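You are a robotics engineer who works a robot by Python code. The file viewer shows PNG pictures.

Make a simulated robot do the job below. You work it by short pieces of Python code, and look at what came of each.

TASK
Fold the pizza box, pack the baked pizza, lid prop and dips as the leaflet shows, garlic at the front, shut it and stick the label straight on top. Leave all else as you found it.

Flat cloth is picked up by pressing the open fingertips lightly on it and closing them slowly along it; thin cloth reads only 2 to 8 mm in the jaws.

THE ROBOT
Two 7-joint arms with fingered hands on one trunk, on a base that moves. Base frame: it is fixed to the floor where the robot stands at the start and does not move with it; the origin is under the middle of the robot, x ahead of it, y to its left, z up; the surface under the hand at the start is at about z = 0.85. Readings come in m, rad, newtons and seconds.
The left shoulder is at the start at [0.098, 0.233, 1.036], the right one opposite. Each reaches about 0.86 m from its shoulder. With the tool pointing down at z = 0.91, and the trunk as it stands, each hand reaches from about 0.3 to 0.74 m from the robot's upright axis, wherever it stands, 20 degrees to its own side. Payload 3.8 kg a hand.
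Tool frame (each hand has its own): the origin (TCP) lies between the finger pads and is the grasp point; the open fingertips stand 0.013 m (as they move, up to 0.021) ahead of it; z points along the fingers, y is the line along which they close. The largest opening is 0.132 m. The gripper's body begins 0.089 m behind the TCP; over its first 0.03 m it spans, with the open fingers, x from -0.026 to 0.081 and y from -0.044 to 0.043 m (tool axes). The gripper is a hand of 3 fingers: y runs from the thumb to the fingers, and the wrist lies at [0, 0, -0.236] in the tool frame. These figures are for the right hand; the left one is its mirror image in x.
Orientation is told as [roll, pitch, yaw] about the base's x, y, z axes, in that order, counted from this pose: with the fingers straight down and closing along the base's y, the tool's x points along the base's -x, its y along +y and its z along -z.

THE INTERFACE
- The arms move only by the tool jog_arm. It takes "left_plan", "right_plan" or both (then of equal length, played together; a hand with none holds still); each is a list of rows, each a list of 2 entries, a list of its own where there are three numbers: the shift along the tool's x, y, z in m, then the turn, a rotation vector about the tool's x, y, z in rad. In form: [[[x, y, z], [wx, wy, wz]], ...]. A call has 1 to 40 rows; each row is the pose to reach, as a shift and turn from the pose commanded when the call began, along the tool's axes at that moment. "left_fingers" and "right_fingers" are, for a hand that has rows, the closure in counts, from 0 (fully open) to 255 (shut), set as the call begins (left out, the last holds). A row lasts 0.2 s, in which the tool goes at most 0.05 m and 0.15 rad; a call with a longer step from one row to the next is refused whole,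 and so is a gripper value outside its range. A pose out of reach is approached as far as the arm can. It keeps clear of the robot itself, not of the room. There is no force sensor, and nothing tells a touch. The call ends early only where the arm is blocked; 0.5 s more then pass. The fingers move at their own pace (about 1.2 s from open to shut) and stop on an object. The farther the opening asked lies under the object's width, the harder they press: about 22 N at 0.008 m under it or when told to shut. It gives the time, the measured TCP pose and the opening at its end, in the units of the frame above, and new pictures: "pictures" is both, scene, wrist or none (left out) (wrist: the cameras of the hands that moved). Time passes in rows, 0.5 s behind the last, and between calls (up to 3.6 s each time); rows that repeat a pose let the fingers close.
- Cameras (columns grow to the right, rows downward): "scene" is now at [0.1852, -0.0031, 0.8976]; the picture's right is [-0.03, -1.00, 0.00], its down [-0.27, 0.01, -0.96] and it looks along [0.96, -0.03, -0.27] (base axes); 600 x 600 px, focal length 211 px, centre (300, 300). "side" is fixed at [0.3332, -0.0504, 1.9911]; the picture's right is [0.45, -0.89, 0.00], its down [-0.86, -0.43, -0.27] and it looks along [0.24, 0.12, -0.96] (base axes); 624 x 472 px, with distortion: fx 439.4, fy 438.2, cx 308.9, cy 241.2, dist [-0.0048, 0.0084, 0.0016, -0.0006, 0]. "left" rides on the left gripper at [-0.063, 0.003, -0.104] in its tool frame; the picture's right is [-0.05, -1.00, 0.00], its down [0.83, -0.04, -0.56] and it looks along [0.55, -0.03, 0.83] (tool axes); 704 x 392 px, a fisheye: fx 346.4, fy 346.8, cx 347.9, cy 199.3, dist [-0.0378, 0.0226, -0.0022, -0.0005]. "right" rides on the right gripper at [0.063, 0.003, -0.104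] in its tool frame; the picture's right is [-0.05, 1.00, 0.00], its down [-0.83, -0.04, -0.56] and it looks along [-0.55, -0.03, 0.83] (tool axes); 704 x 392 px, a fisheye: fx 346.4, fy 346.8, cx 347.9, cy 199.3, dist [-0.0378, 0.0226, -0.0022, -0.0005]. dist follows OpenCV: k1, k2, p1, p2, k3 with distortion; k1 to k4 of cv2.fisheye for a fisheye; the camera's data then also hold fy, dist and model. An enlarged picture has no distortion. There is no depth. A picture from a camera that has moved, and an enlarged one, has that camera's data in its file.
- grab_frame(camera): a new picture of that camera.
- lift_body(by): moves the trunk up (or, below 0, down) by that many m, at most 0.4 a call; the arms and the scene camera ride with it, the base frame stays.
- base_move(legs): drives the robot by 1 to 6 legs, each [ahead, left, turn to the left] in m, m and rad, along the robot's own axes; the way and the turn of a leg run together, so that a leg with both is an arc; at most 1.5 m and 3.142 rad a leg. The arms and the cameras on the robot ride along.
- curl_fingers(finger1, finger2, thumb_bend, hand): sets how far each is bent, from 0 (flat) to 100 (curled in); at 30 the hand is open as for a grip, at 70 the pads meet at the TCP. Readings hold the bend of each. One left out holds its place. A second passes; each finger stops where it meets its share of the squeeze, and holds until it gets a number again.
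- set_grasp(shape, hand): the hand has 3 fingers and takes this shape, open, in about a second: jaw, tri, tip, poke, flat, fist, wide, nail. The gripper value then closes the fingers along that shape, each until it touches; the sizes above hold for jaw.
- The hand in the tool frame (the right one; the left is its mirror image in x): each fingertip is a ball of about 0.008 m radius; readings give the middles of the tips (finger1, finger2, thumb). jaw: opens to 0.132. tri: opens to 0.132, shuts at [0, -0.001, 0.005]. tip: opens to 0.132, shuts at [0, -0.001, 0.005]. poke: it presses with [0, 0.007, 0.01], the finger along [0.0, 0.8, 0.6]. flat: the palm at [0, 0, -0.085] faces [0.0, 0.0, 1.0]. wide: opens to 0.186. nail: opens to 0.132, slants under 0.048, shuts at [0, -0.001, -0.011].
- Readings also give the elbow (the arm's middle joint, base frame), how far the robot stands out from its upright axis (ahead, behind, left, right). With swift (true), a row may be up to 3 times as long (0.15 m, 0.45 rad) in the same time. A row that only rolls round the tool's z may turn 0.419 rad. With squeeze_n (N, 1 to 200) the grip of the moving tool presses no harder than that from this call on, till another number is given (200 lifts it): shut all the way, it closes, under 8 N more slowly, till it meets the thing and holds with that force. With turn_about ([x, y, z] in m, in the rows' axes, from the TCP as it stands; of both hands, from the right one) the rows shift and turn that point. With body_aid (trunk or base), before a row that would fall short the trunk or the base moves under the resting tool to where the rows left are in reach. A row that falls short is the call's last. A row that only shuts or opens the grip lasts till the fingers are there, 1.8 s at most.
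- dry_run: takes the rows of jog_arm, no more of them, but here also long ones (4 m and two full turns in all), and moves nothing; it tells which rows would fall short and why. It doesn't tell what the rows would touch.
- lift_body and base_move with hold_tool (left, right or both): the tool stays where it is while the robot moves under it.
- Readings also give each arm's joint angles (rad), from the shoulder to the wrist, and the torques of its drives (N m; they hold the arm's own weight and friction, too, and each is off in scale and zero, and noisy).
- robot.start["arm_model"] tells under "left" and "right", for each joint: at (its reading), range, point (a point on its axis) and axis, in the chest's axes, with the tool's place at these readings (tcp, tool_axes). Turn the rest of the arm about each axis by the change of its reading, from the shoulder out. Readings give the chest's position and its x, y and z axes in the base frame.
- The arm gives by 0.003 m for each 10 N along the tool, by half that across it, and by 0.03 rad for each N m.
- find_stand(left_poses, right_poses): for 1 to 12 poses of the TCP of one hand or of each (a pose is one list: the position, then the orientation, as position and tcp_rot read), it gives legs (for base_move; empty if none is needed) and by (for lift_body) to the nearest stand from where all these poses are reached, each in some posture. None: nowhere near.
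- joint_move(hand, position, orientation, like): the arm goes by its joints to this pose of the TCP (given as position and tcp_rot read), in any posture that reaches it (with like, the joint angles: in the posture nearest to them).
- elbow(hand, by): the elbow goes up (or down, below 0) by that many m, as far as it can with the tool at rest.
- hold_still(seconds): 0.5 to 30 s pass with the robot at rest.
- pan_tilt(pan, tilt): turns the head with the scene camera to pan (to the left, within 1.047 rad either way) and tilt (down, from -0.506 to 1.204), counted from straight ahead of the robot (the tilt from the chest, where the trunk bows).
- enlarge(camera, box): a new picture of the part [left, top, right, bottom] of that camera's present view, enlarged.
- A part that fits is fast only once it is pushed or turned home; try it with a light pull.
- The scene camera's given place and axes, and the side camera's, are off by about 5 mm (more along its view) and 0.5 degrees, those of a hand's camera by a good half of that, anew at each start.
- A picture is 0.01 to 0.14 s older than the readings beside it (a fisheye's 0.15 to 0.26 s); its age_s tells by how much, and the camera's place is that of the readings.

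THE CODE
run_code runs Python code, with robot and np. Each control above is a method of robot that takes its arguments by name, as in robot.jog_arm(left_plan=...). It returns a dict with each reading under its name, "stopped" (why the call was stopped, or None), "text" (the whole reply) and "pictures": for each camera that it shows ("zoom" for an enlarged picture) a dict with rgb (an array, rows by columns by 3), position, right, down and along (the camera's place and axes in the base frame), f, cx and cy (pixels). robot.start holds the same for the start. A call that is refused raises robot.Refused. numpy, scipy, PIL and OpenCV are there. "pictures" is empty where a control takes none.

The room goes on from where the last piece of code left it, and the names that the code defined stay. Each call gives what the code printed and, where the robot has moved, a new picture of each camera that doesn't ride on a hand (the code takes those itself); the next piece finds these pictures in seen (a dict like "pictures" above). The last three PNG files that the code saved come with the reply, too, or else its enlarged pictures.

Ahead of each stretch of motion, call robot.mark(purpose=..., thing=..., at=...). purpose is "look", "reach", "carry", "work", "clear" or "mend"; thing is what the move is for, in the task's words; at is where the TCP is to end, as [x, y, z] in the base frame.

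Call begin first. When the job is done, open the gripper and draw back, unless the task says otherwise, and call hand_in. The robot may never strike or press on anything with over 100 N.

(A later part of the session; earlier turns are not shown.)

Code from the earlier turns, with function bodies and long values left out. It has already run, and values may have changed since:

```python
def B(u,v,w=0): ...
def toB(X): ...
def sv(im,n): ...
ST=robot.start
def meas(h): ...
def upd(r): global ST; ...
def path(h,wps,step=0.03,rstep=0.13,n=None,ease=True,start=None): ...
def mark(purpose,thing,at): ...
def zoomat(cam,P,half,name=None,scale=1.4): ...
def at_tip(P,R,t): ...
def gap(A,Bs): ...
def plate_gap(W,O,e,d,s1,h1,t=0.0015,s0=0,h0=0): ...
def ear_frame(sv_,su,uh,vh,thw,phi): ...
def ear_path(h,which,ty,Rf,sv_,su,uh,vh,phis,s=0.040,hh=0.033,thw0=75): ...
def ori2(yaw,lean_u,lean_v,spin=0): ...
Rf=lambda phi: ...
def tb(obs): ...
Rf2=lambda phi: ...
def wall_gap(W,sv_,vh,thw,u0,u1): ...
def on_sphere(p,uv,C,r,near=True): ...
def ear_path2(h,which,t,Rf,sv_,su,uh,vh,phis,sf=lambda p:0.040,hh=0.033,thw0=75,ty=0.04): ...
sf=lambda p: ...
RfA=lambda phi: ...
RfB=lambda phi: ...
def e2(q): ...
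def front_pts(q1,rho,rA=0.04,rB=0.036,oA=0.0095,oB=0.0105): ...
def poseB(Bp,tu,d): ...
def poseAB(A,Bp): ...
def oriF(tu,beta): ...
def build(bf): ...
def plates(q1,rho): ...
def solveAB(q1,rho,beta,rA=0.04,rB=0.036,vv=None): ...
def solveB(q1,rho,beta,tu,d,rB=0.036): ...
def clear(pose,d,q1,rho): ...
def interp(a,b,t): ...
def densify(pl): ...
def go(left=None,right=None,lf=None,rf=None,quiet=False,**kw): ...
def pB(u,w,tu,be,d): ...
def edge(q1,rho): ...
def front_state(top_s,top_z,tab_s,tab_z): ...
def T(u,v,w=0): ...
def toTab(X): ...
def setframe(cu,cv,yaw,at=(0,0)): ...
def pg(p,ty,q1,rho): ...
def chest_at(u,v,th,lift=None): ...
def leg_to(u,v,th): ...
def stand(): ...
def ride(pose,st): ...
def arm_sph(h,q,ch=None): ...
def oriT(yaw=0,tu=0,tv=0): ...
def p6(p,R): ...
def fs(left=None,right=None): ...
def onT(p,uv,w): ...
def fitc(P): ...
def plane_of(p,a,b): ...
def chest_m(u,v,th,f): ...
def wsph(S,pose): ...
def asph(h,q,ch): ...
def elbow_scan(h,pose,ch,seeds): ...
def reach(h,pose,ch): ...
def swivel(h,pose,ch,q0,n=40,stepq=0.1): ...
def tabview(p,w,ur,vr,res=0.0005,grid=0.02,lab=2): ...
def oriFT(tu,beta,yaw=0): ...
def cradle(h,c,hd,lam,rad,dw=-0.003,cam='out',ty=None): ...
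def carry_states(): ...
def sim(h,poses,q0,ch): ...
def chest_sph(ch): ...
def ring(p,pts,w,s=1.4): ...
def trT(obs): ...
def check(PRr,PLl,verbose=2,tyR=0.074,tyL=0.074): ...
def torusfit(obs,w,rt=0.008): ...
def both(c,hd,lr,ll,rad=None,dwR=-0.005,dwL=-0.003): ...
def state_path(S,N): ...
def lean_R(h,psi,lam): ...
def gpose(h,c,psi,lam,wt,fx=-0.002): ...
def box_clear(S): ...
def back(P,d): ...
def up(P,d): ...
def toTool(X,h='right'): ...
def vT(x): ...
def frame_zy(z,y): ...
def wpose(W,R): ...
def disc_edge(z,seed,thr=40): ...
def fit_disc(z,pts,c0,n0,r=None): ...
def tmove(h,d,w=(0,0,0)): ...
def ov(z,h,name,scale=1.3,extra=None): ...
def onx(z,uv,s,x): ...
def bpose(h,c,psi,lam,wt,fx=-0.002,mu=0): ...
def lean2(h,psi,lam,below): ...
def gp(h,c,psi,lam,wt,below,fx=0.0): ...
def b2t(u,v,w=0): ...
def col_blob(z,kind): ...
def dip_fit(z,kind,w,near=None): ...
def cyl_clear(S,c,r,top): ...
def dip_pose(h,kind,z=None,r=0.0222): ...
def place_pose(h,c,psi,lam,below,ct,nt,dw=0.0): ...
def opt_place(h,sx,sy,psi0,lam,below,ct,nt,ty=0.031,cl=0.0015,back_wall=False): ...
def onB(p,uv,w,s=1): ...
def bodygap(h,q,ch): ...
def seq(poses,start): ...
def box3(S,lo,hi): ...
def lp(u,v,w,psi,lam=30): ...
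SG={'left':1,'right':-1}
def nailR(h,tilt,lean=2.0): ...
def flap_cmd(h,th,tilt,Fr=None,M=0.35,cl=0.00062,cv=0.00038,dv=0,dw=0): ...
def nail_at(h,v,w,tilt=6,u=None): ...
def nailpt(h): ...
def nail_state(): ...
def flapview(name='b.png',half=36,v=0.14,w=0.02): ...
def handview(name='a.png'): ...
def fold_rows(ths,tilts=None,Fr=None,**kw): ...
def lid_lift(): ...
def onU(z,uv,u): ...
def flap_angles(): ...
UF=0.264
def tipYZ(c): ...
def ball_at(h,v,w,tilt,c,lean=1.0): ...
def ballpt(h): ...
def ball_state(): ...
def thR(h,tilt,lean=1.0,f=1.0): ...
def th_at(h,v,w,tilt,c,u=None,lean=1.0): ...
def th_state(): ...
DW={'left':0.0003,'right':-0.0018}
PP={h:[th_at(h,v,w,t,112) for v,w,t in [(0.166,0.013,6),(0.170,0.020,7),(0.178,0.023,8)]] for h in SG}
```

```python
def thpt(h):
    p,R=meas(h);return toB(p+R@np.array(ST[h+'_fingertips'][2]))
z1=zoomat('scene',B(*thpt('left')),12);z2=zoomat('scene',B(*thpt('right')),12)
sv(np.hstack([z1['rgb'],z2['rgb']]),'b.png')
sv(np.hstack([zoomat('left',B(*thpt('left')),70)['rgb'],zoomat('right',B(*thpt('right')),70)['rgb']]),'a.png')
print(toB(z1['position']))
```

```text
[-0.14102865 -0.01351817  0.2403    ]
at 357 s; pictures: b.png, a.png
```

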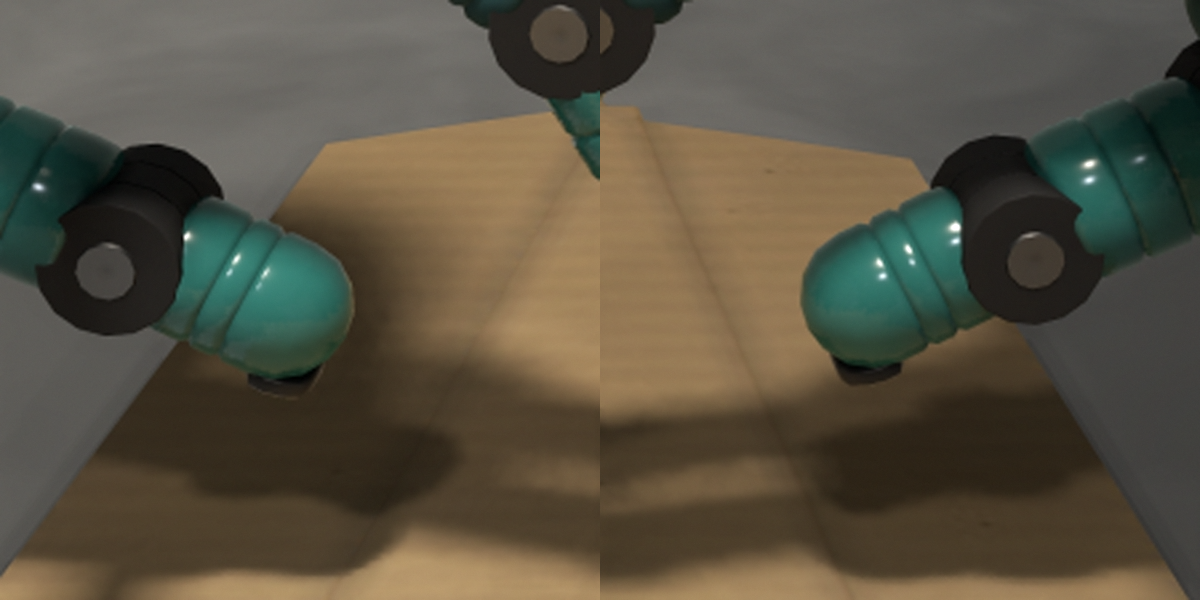

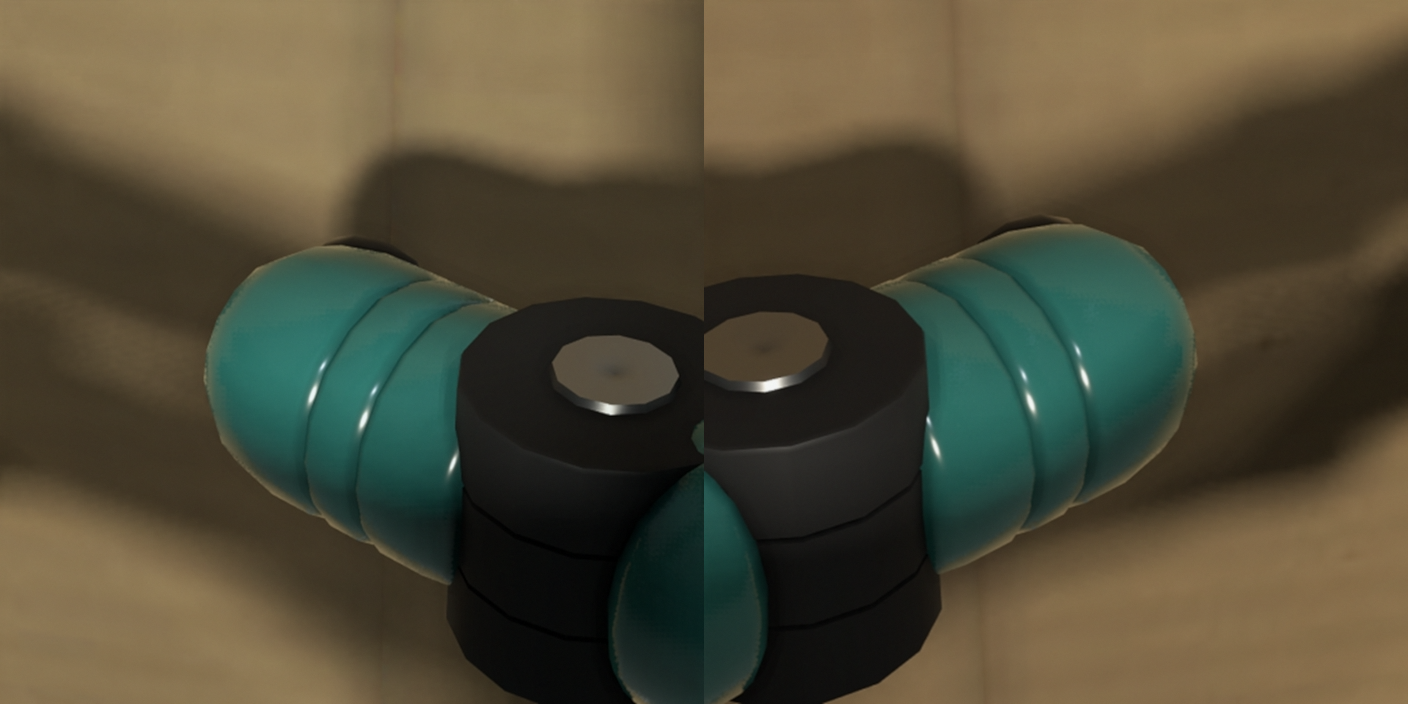

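```python
TT=np.array([0,0.011,-0.0085])
def tc_at(h,v,w,tilt,u=None,lean=1.0,t=None):
    return at_tip(B(UF if u is None else u,SG[h]*v,w+DW[h]),thR(h,tilt,lean),TT if t is None else t)
DW={'left':0.0,'right':-0.0015}
PP={h:path(h,[tc_at(h,0.165,0.030,13),tc_at(h,0.180,0.016,15.5)],n=6)+[tc_at(h,0.179,0.011,15.5),tc_at(h,0.177,0.0088,15.5)] for h in SG}
check(PP['right'],PP['left'],4)
mark('reach','lid side flaps',PP['right'][-1][0])
go({h:PP[h] for h in SG}['left'][:7],PP['right'][:7],quiet=True)
TQ0={h:np.array(ST[h+'_joint torques']) for h in SG}
th_state();flapview('b.png',half=26,v=0.15,w=0.015)
```

```text
0 R e0.000 d0.592 [ 0.004 -0.277  0.359] [ 1.7  0.6 -1.9  0.9 -1.   1.1  2. ] | L e0.000 d0.584 [0.02 0.29 0.39] [ 1.9  0.6 -2.2  0.9 -0.6  1.   1.9] gap 0.121 body 0.130 minv -0.329
4 R e0.000 d0.593 [-0.004 -0.313  0.34 ] [ 1.6  0.7 -1.8  0.9 -0.9  1.1  1.9] | L e0.000 d0.587 [0.02 0.33 0.37] [ 1.8  0.7 -2.1  0.9 -0.6  1.   1.8] gap 0.203 body 0.150 minv -0.366
7 R e0.000 d0.596 [-0.005 -0.314  0.329] [ 1.6  0.7 -1.8  0.8 -0.9  1.1  1.9] | L e0.000 d0.591 [0.02 0.33 0.36] [ 1.7  0.7 -2.1  0.9 -0.6  1.   1.7] gap 0.209 body 0.152 minv -0.367
left thumb [264.3 180.3   8.8] fing [264.7 115.3  12.2] err [ 0.4  1.3 -2.3] w 0.0511 F [0. 0. 0.] [-0.0001  0.011  -0.0086]
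right thumb [ 265.9 -178.5   10.5] fing [ 266.2 -114.2   14.7] err [2.3 0.4 1.5] w 0.051 F [0. 0. 0.] [ 0.0004  0.011  -0.008 ]
at 359 s; pictures: scene, side, b.png
```

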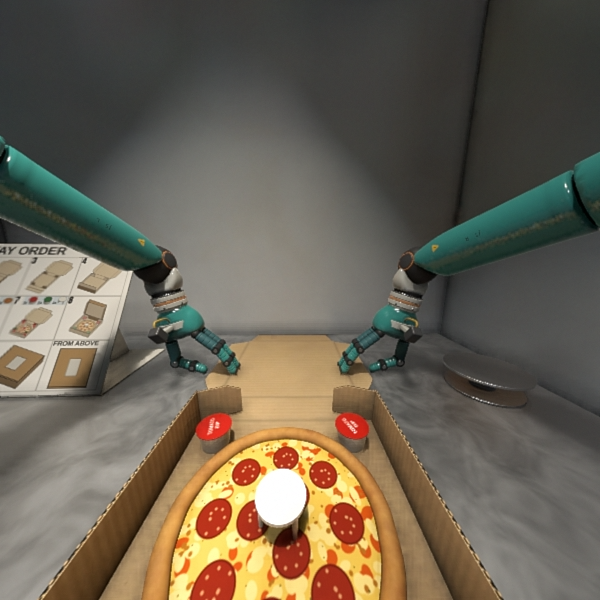

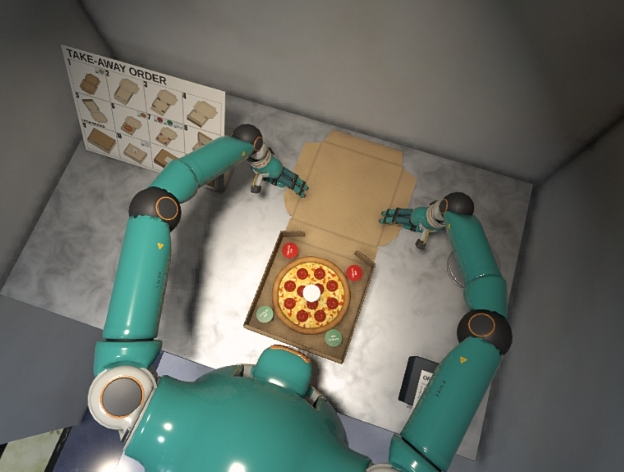

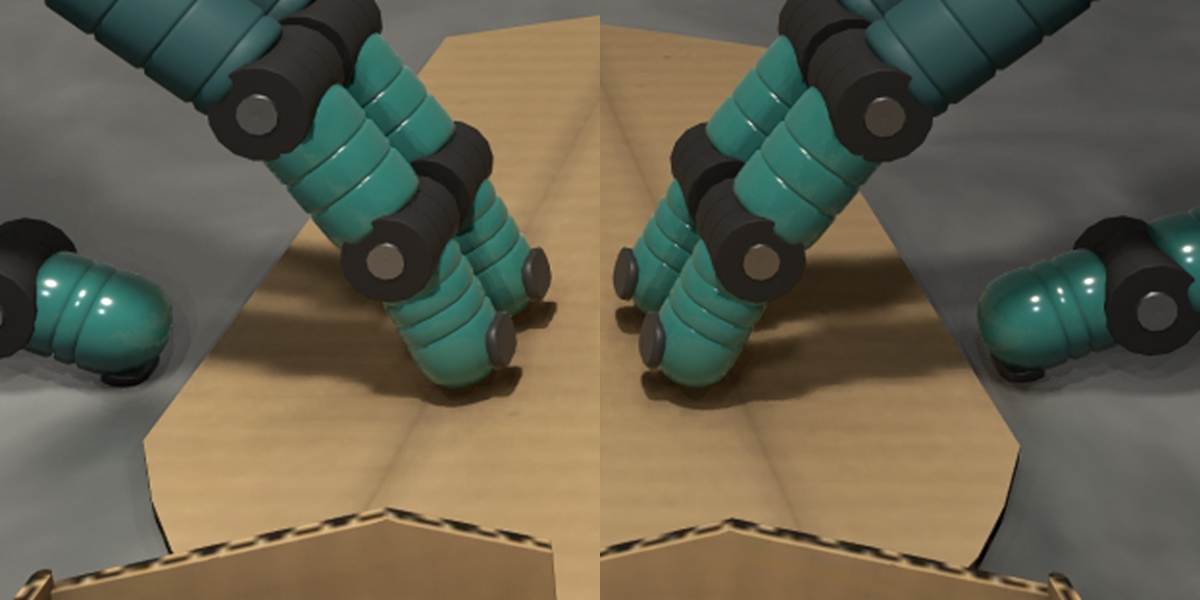

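```python
PP={h:[tc_at(h,v,w,15.5) for v,w in [(0.176,0.0098),(0.172,0.0094),(0.168,0.0094),(0.165,0.0094),(0.1635,0.0094)]] for h in SG}
mark('work','fold lid side flaps',PP['right'][-1][0])
go(PP['left'],PP['right'],quiet=True)
th_state();flapview('b.png',half=26,v=0.15,w=0.015)
sv(np.hstack([zoomat('left',B(*thpt('left')),90)['rgb'],zoomat('right',B(*thpt('right')),90)['rgb']]),'a.png')
```

```text
left thumb [265.8 173.2   8.5] fing [266.8 105.8  15.7] err [2.1 7.4 2.9] w 0.0534 F [ 1.   9.7 11.9] [-0.0003  0.0077 -0.0055]
right thumb [ 266.8 -169.8   11.4] fing [ 266.3 -103.8   18.1] err [ 2.1 -4.7  6.5] w 0.052 F [ -1.1 -10.2  11.2] [-0.0007  0.0087 -0.006 ]
at 361 s; pictures: scene, side, b.png, a.png
```

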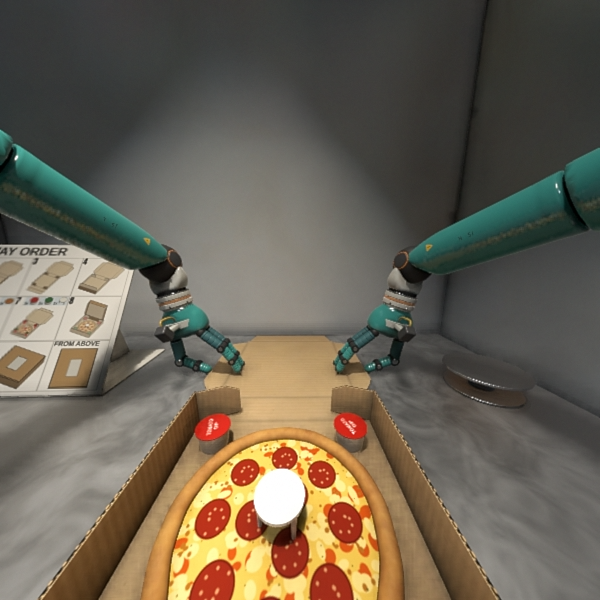

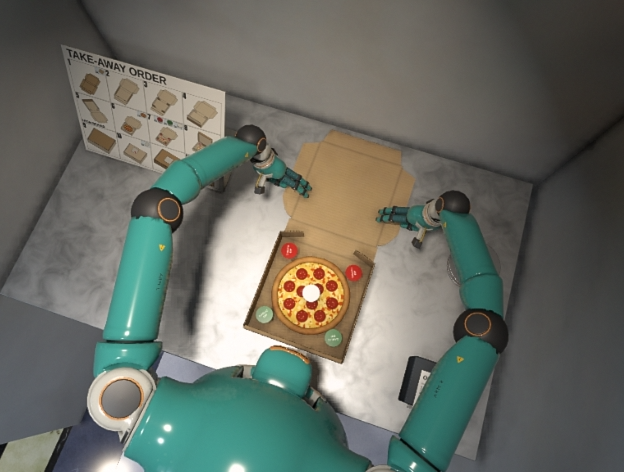

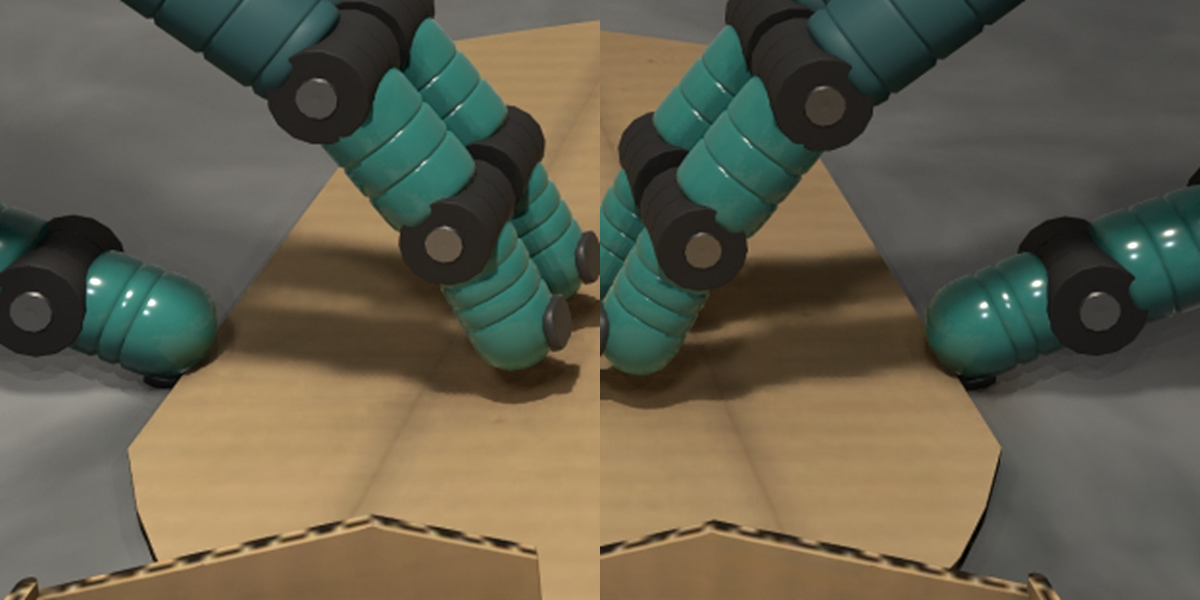

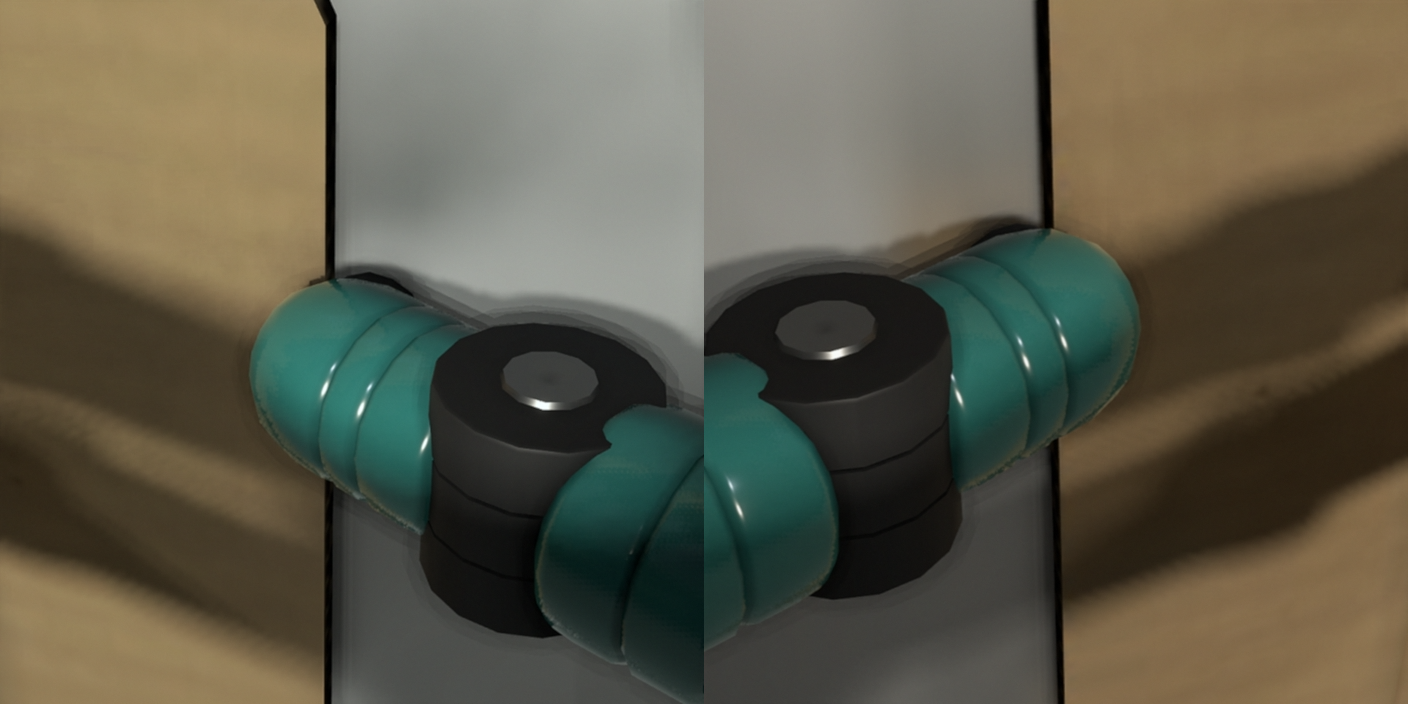

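```python
z1=zoomat('scene',B(*(thpt('left')+[0,-0.003,-0.005])),8);z2=zoomat('scene',B(*(thpt('right')+[0,0.003,-0.005])),8)
sv(np.hstack([z1['rgb'],z2['rgb']]),'b.png')
a=np.hstack([zoomat('left',B(*(thpt('left')+[-0.004,-0.003,-0.008])),35)['rgb'],zoomat('right',B(*(thpt('right')+[-0.004,0.003,-0.008])),35)['rgb']])
sv((255*(a/255.)**0.55).astype(np.uint8),'a.png')
```

```text
at 361 s; pictures: b.png, a.png
```

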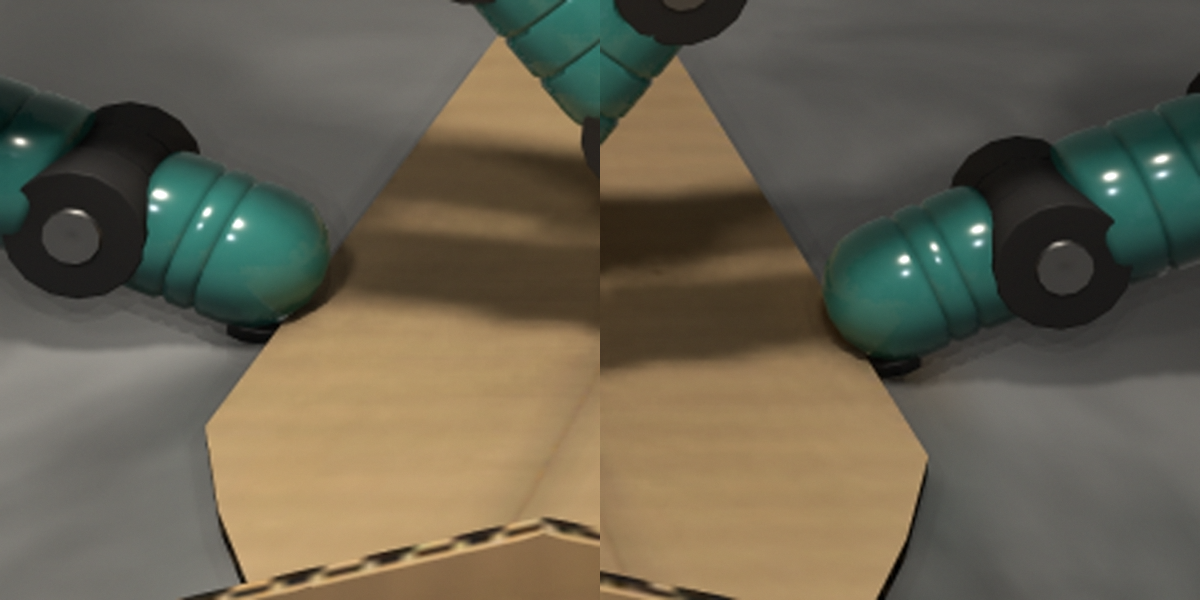

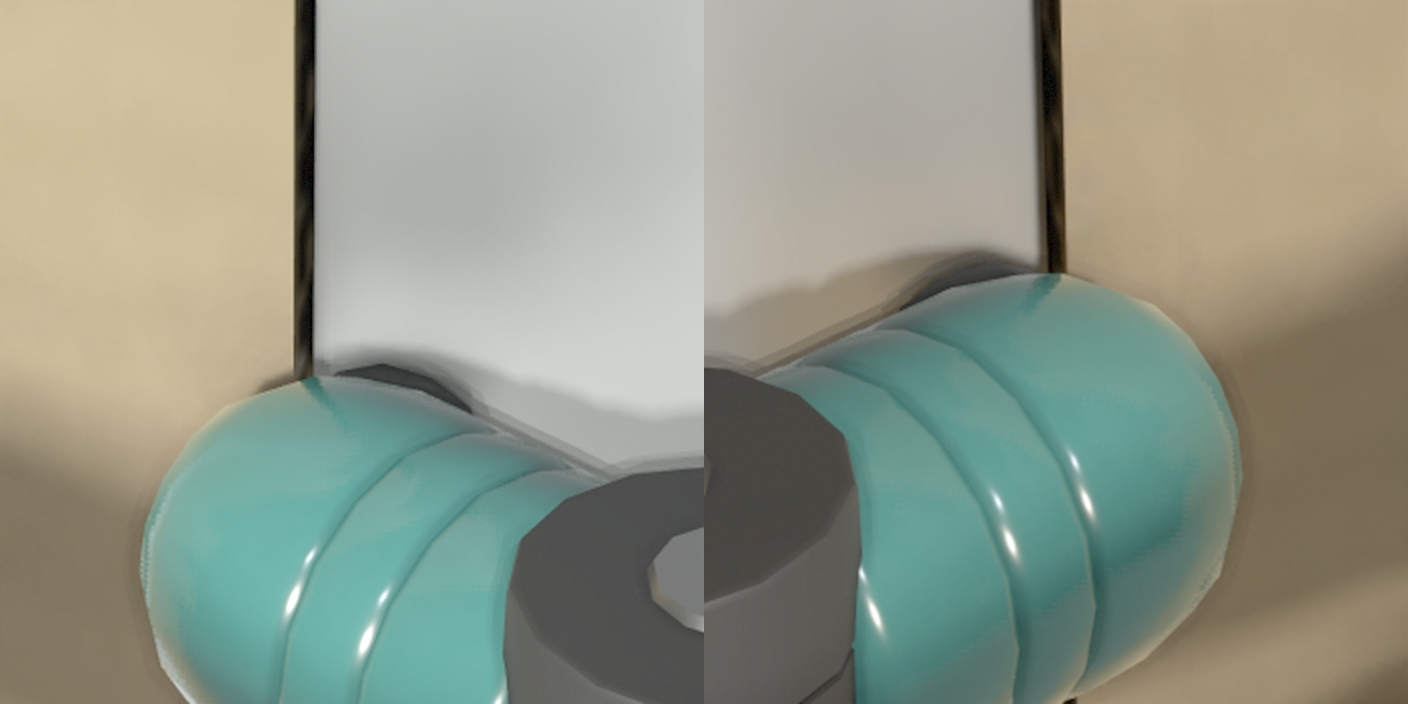

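```python
r=upd(robot.curl_fingers(thumb_bend=91,hand='left'));print(r['left_fingertips'],r['left_bend'],r['stopped'])
th_state();flapview('b.png',half=26,v=0.15,w=0.02)
sv(np.hstack([zoomat('left',B(*thpt('left')),90)['rgb'],zoomat('right',B(*thpt('right')),90)['rgb']]),'a.png')
```

```text
[[-0.0125, 0.074, 0.0061], [0.0122, 0.0747, 0.0054], [-0.0003, 0.0129, -0.0114]] [30.0, 30.0, 84.0] None
left thumb [265.4 173.2  11.2] fing [266.1 109.4  10.5] err [ 1.7 10.9 -1.4] w 0.049 F [ 1.  14.8  0.1] [-0.0003  0.0129 -0.0114]
right thumb [ 267.5 -170.7   10. ] fing [ 266.8 -104.7   16.4] err [ 2.8 -5.7  5.1] w 0.0517 F [ -2.9 -11.9   8.6] [-0.0007  0.0087 -0.006 ]
at 362 s; pictures: scene, side, b.png, a.png
```

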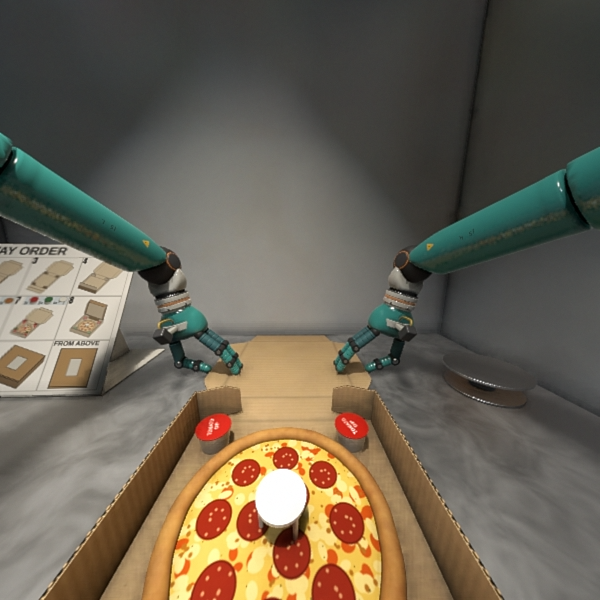

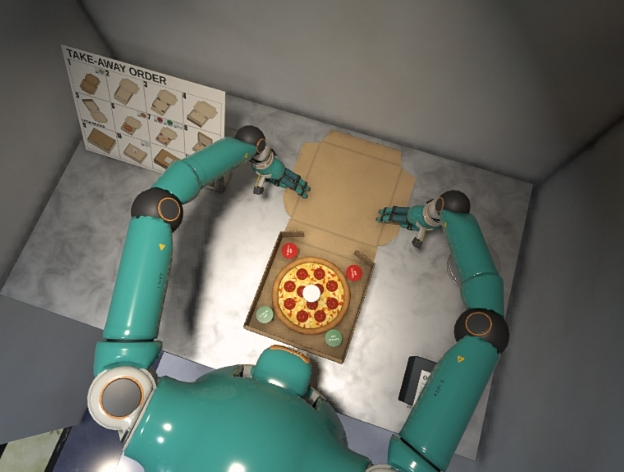

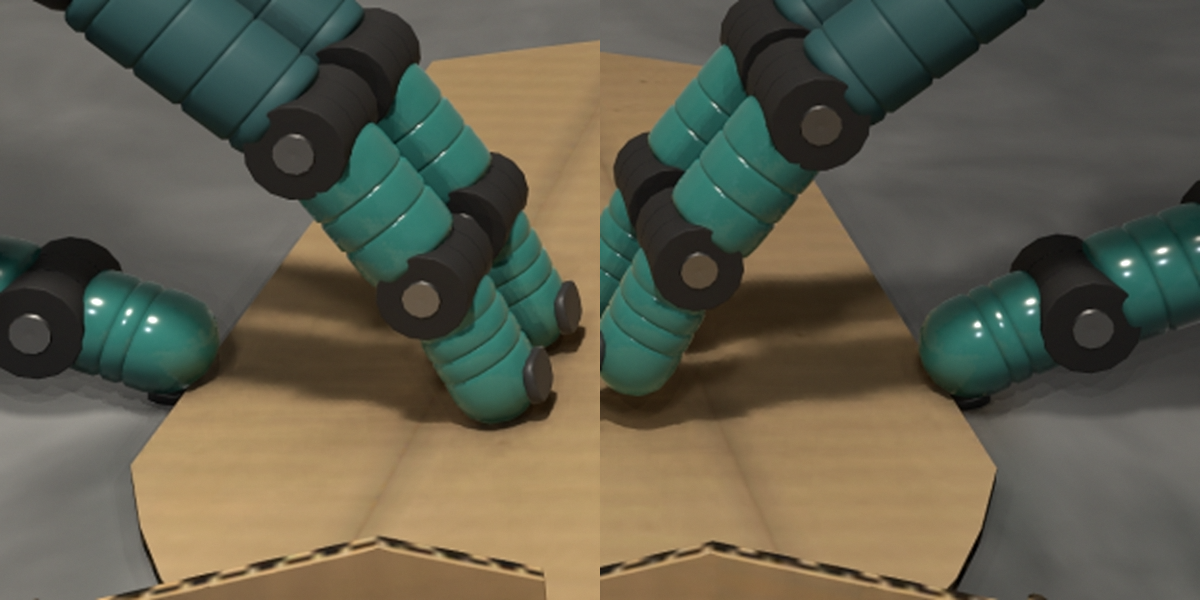

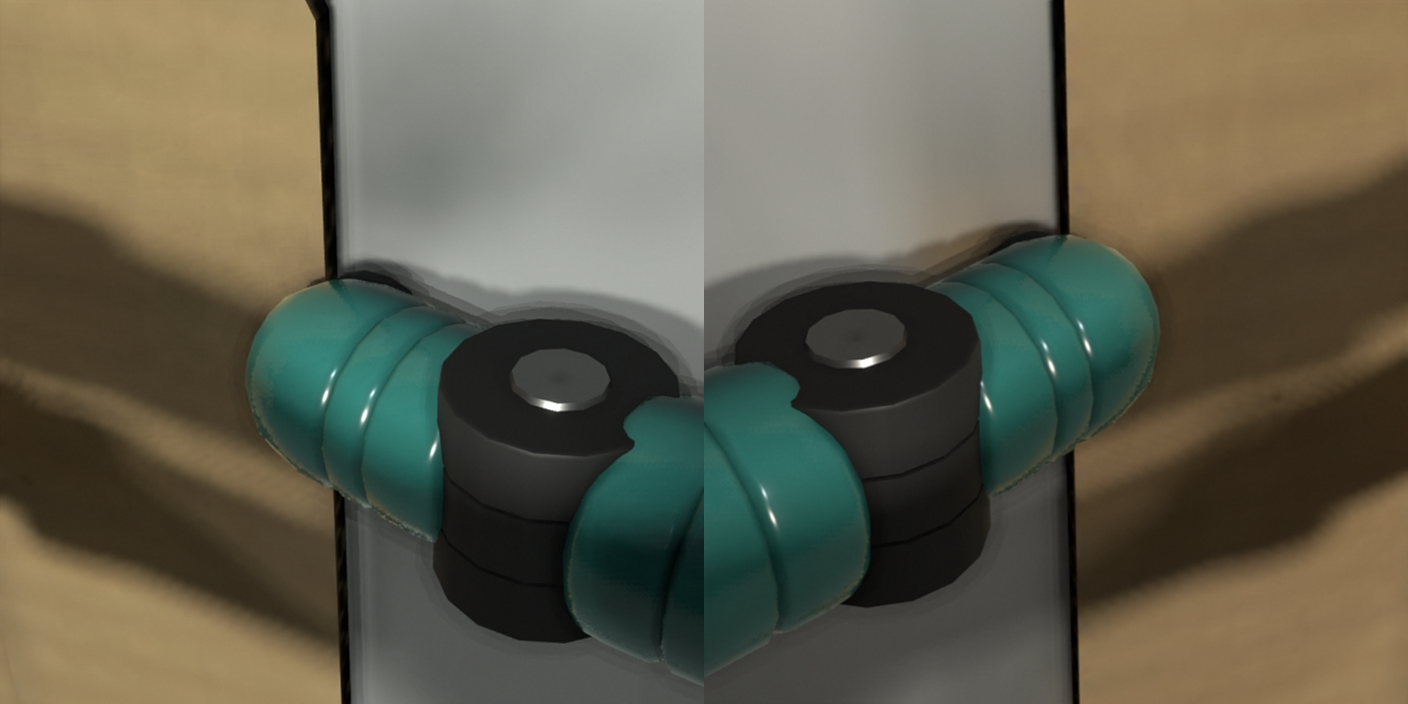

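```python
r=upd(robot.curl_fingers(thumb_bend=91,hand='right'));print(r['right_fingertips'],r['right_bend'],r['stopped'])
th_state()
PP={h:[tc_at(h,v,0.0094,15.5) for v in (0.1645,0.1655,0.1665,0.1675,0.1675)] for h in SG}
go(PP['left'],PP['right'],quiet=True)
th_state();print(ST['left_bend'],ST['right_bend']);flapview('b.png',half=26,v=0.15,w=0.02)
sv(np.hstack([zoomat('left',B(*thpt('left')),90)['rgb'],zoomat('right',B(*thpt('right')),90)['rgb']]),'a.png')
```

```text
[[0.0118, 0.0734, 0.0052], [-0.011, 0.0748, 0.0047], [0.0002, 0.0114, -0.0111]] [30.0, 30.0, 82.0] None
left thumb [265.1 172.5  11.1] fing [266.4 108.9  10.8] err [ 1.4 10.2 -1.5] w 0.0485 F [-0.2 14.8  0.7] [-0.0003  0.0129 -0.0114]
right thumb [ 265.9 -172.8   11.7] fing [ 266.4 -108.1   12.2] err [ 2.2 -9.2  1.3] w 0.0497 F [ -0.4 -15.4  -0.4] [ 0.0002  0.0114 -0.0111]
left thumb [265.8 173.5  13.8] fing [265.7 111.6  10.4] err [ 1.7  8.9 -1.6] w 0.0476 F [-0.4 11.8  0.1] [ 0.0002  0.0153 -0.0136]
right thumb [ 265.8 -170.    16.3] fing [ 266.6 -108.2   12.4] err [ 2.  -6.7  0.9] w 0.0485 F [  1.4 -12.7  -1.6] [ 0.      0.0169 -0.0147]
[30.0, 29.0, 86.0] [29.0, 29.0, 85.0]
at 365 s; pictures: scene, side, b.png, a.png
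```

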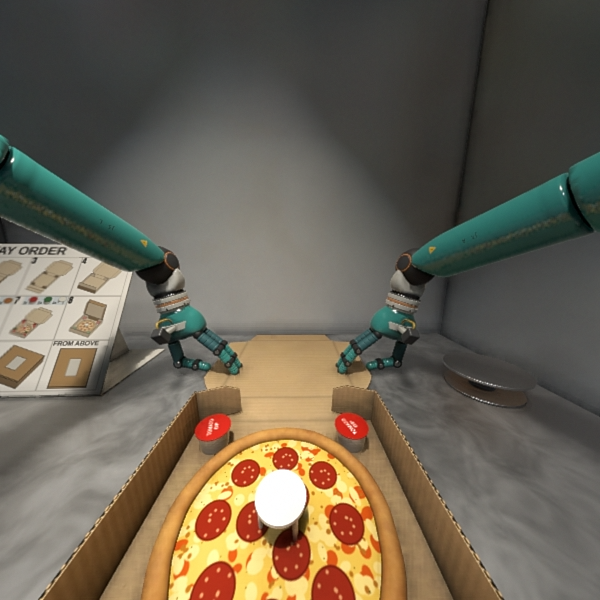

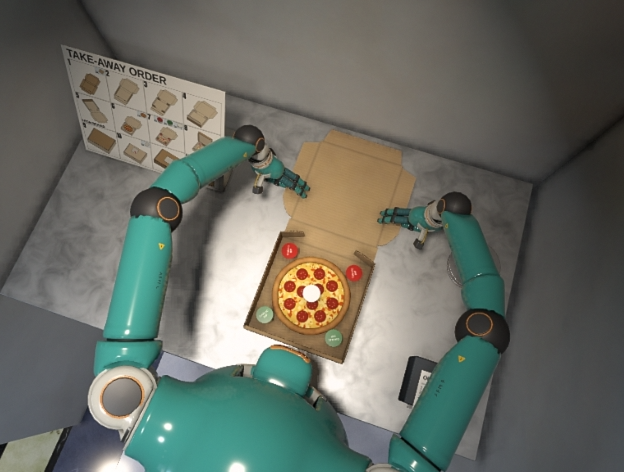

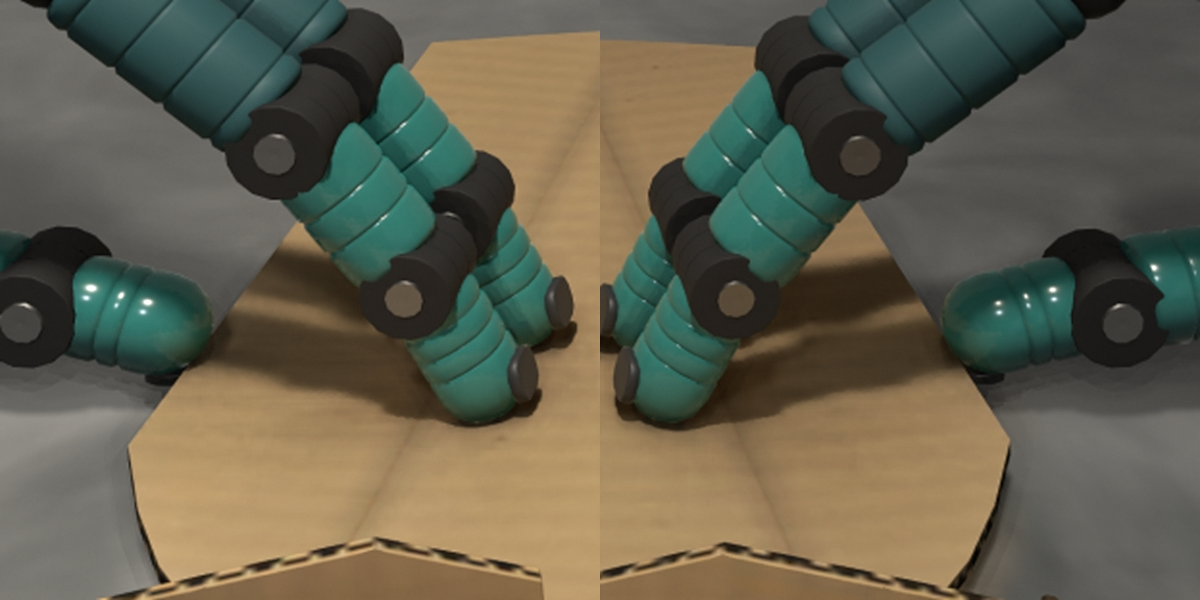

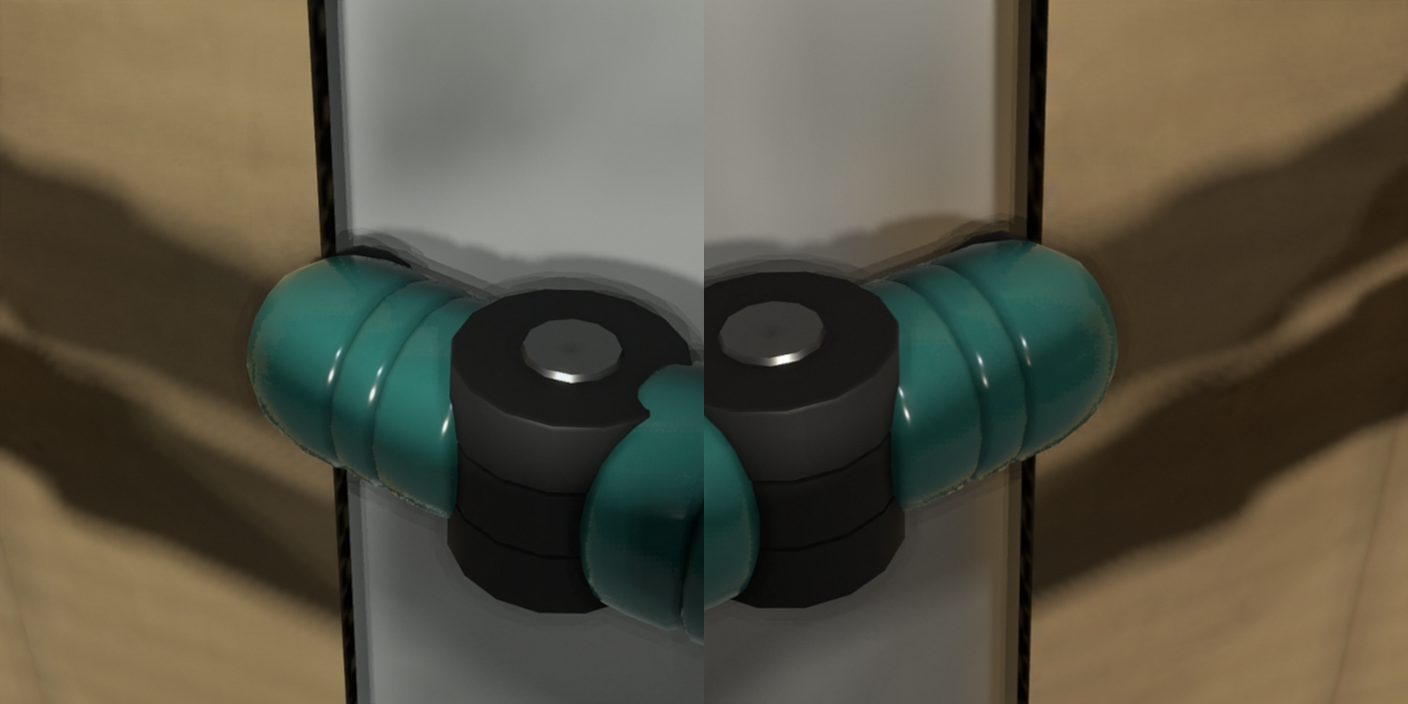

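```python
PP={h:[tc_at(h,v,0.0094,15.5) for v in (0.1682,0.1689,0.1696,0.1703,0.1703)] for h in SG}
go(PP['left'],PP['right'],quiet=True)
th_state();print(ST['left_bend'],ST['right_bend']);flapview('b.png',half=26,v=0.15,w=0.02)
sv(np.hstack([zoomat('left',B(*thpt('left')),90)['rgb'],zoomat('right',B(*thpt('right')),90)['rgb']]),'a.png')
```

```text
left thumb [264.5 174.4  14.1] fing [263.7 113.   11.5] err [-0.   7.  -1.5] w 0.047 F [-0.2  9.7 -0.8] [ 0.0006  0.0154 -0.0137]
right thumb [ 266.4 -172.6   16.1] fing [ 267.1 -111.4   11.1] err [ 2.6 -5.   0.3] w 0.0472 F [-0.2 -9.9 -0.7] [ 0.0001  0.0157 -0.0154]
[30.0, 30.0, 87.0] [30.0, 31.0, 85.0]
at 366 s; pictures: scene, side, b.png, a.png
```

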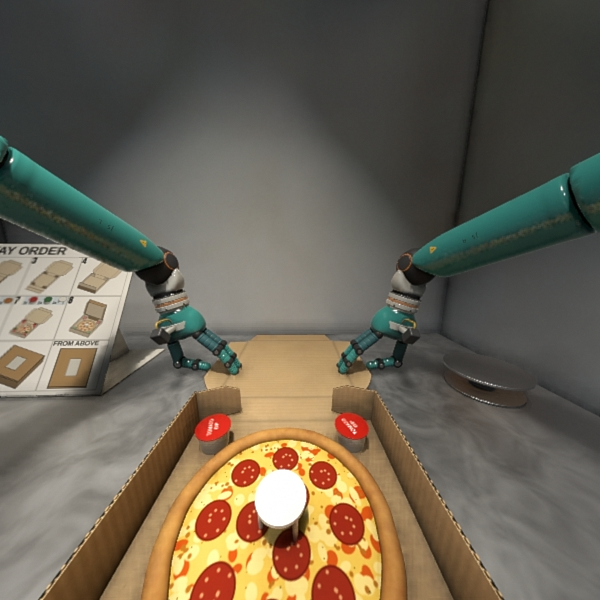

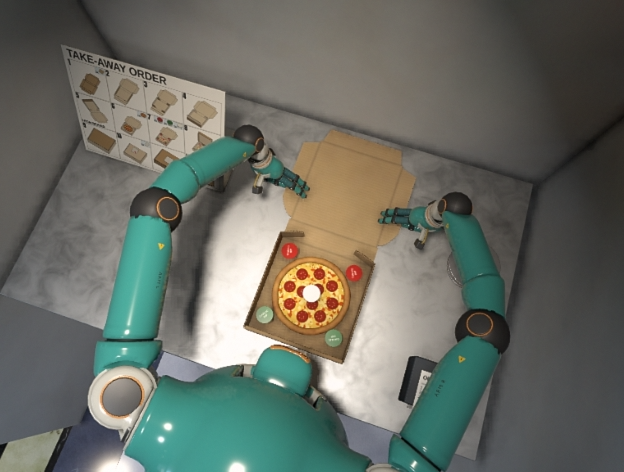

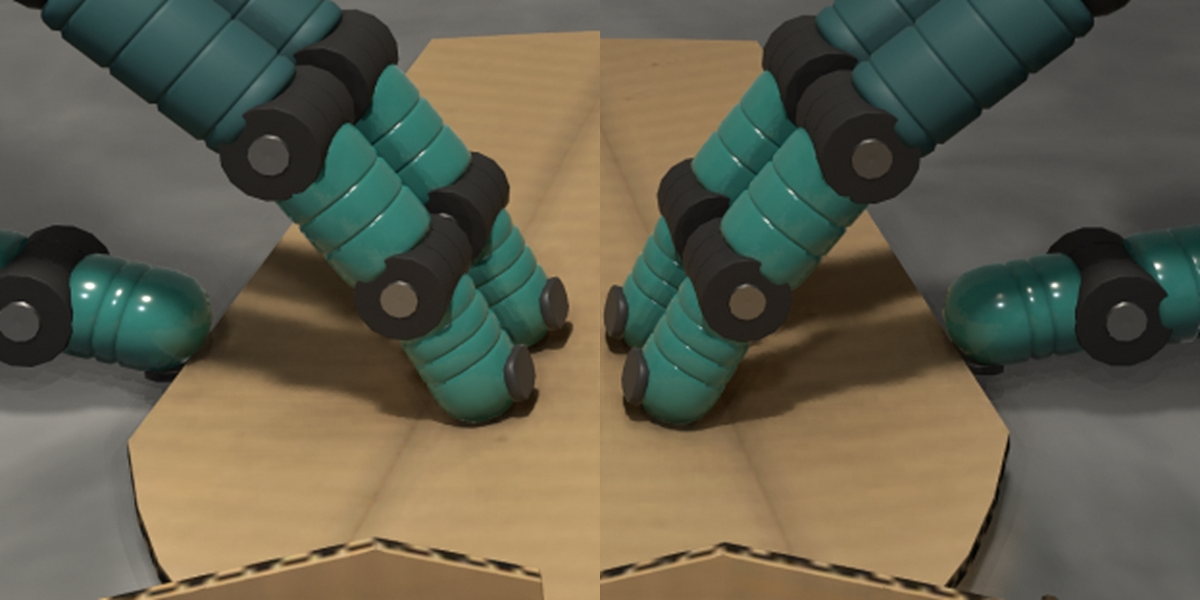

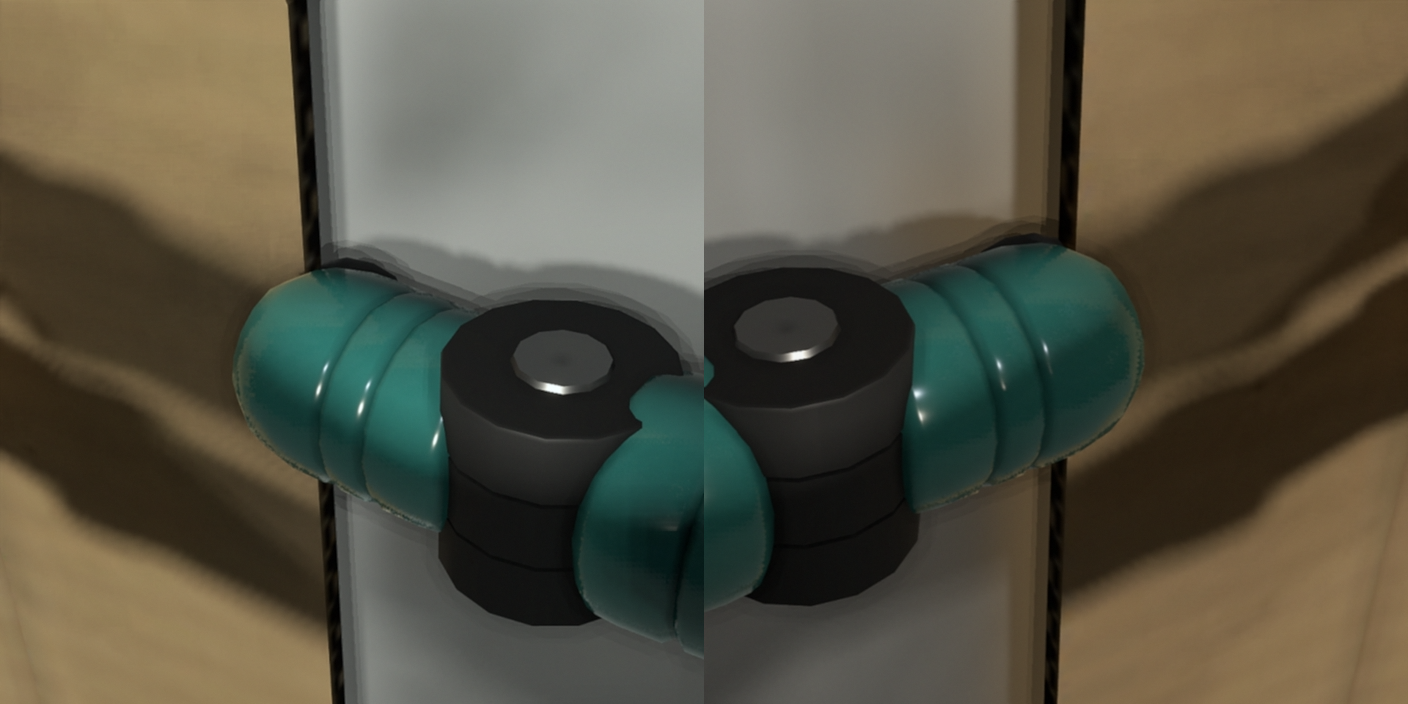

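```python
r=upd(robot.curl_fingers(thumb_bend=100,hand='left'));print(r['left_fingertips'],r['left_bend'],r['stopped'])
th_state();flapview('b.png',half=26,v=0.15,w=0.02)
sv(np.hstack([zoomat('left',B(*thpt('left')),90)['rgb'],zoomat('right',B(*thpt('right')),90)['rgb']]),'a.png')
```

```text
[[-0.0119, 0.0739, 0.0048], [0.0117, 0.0737, 0.0044], [0.0, 0.0292, -0.0309]] [30.0, 30.0, 100.0] None
left thumb [264.1 159.6  35.2] fing [264.6 107.2  12.7] err [ 0.5  0.9 -0.6] w 0.0446 F [ 0.2 -0.5 -0.6] [ 0.      0.0292 -0.0309]
right thumb [ 264.  -160.2   29. ] fing [ 264.2 -104.    12.7] err [0.2 1.2 1.1] w 0.0451 F [ 0.1  0.3 -0.3] [-0.0003  0.0248 -0.0255]
at 367 s; pictures: scene, side, b.png, a.png
```

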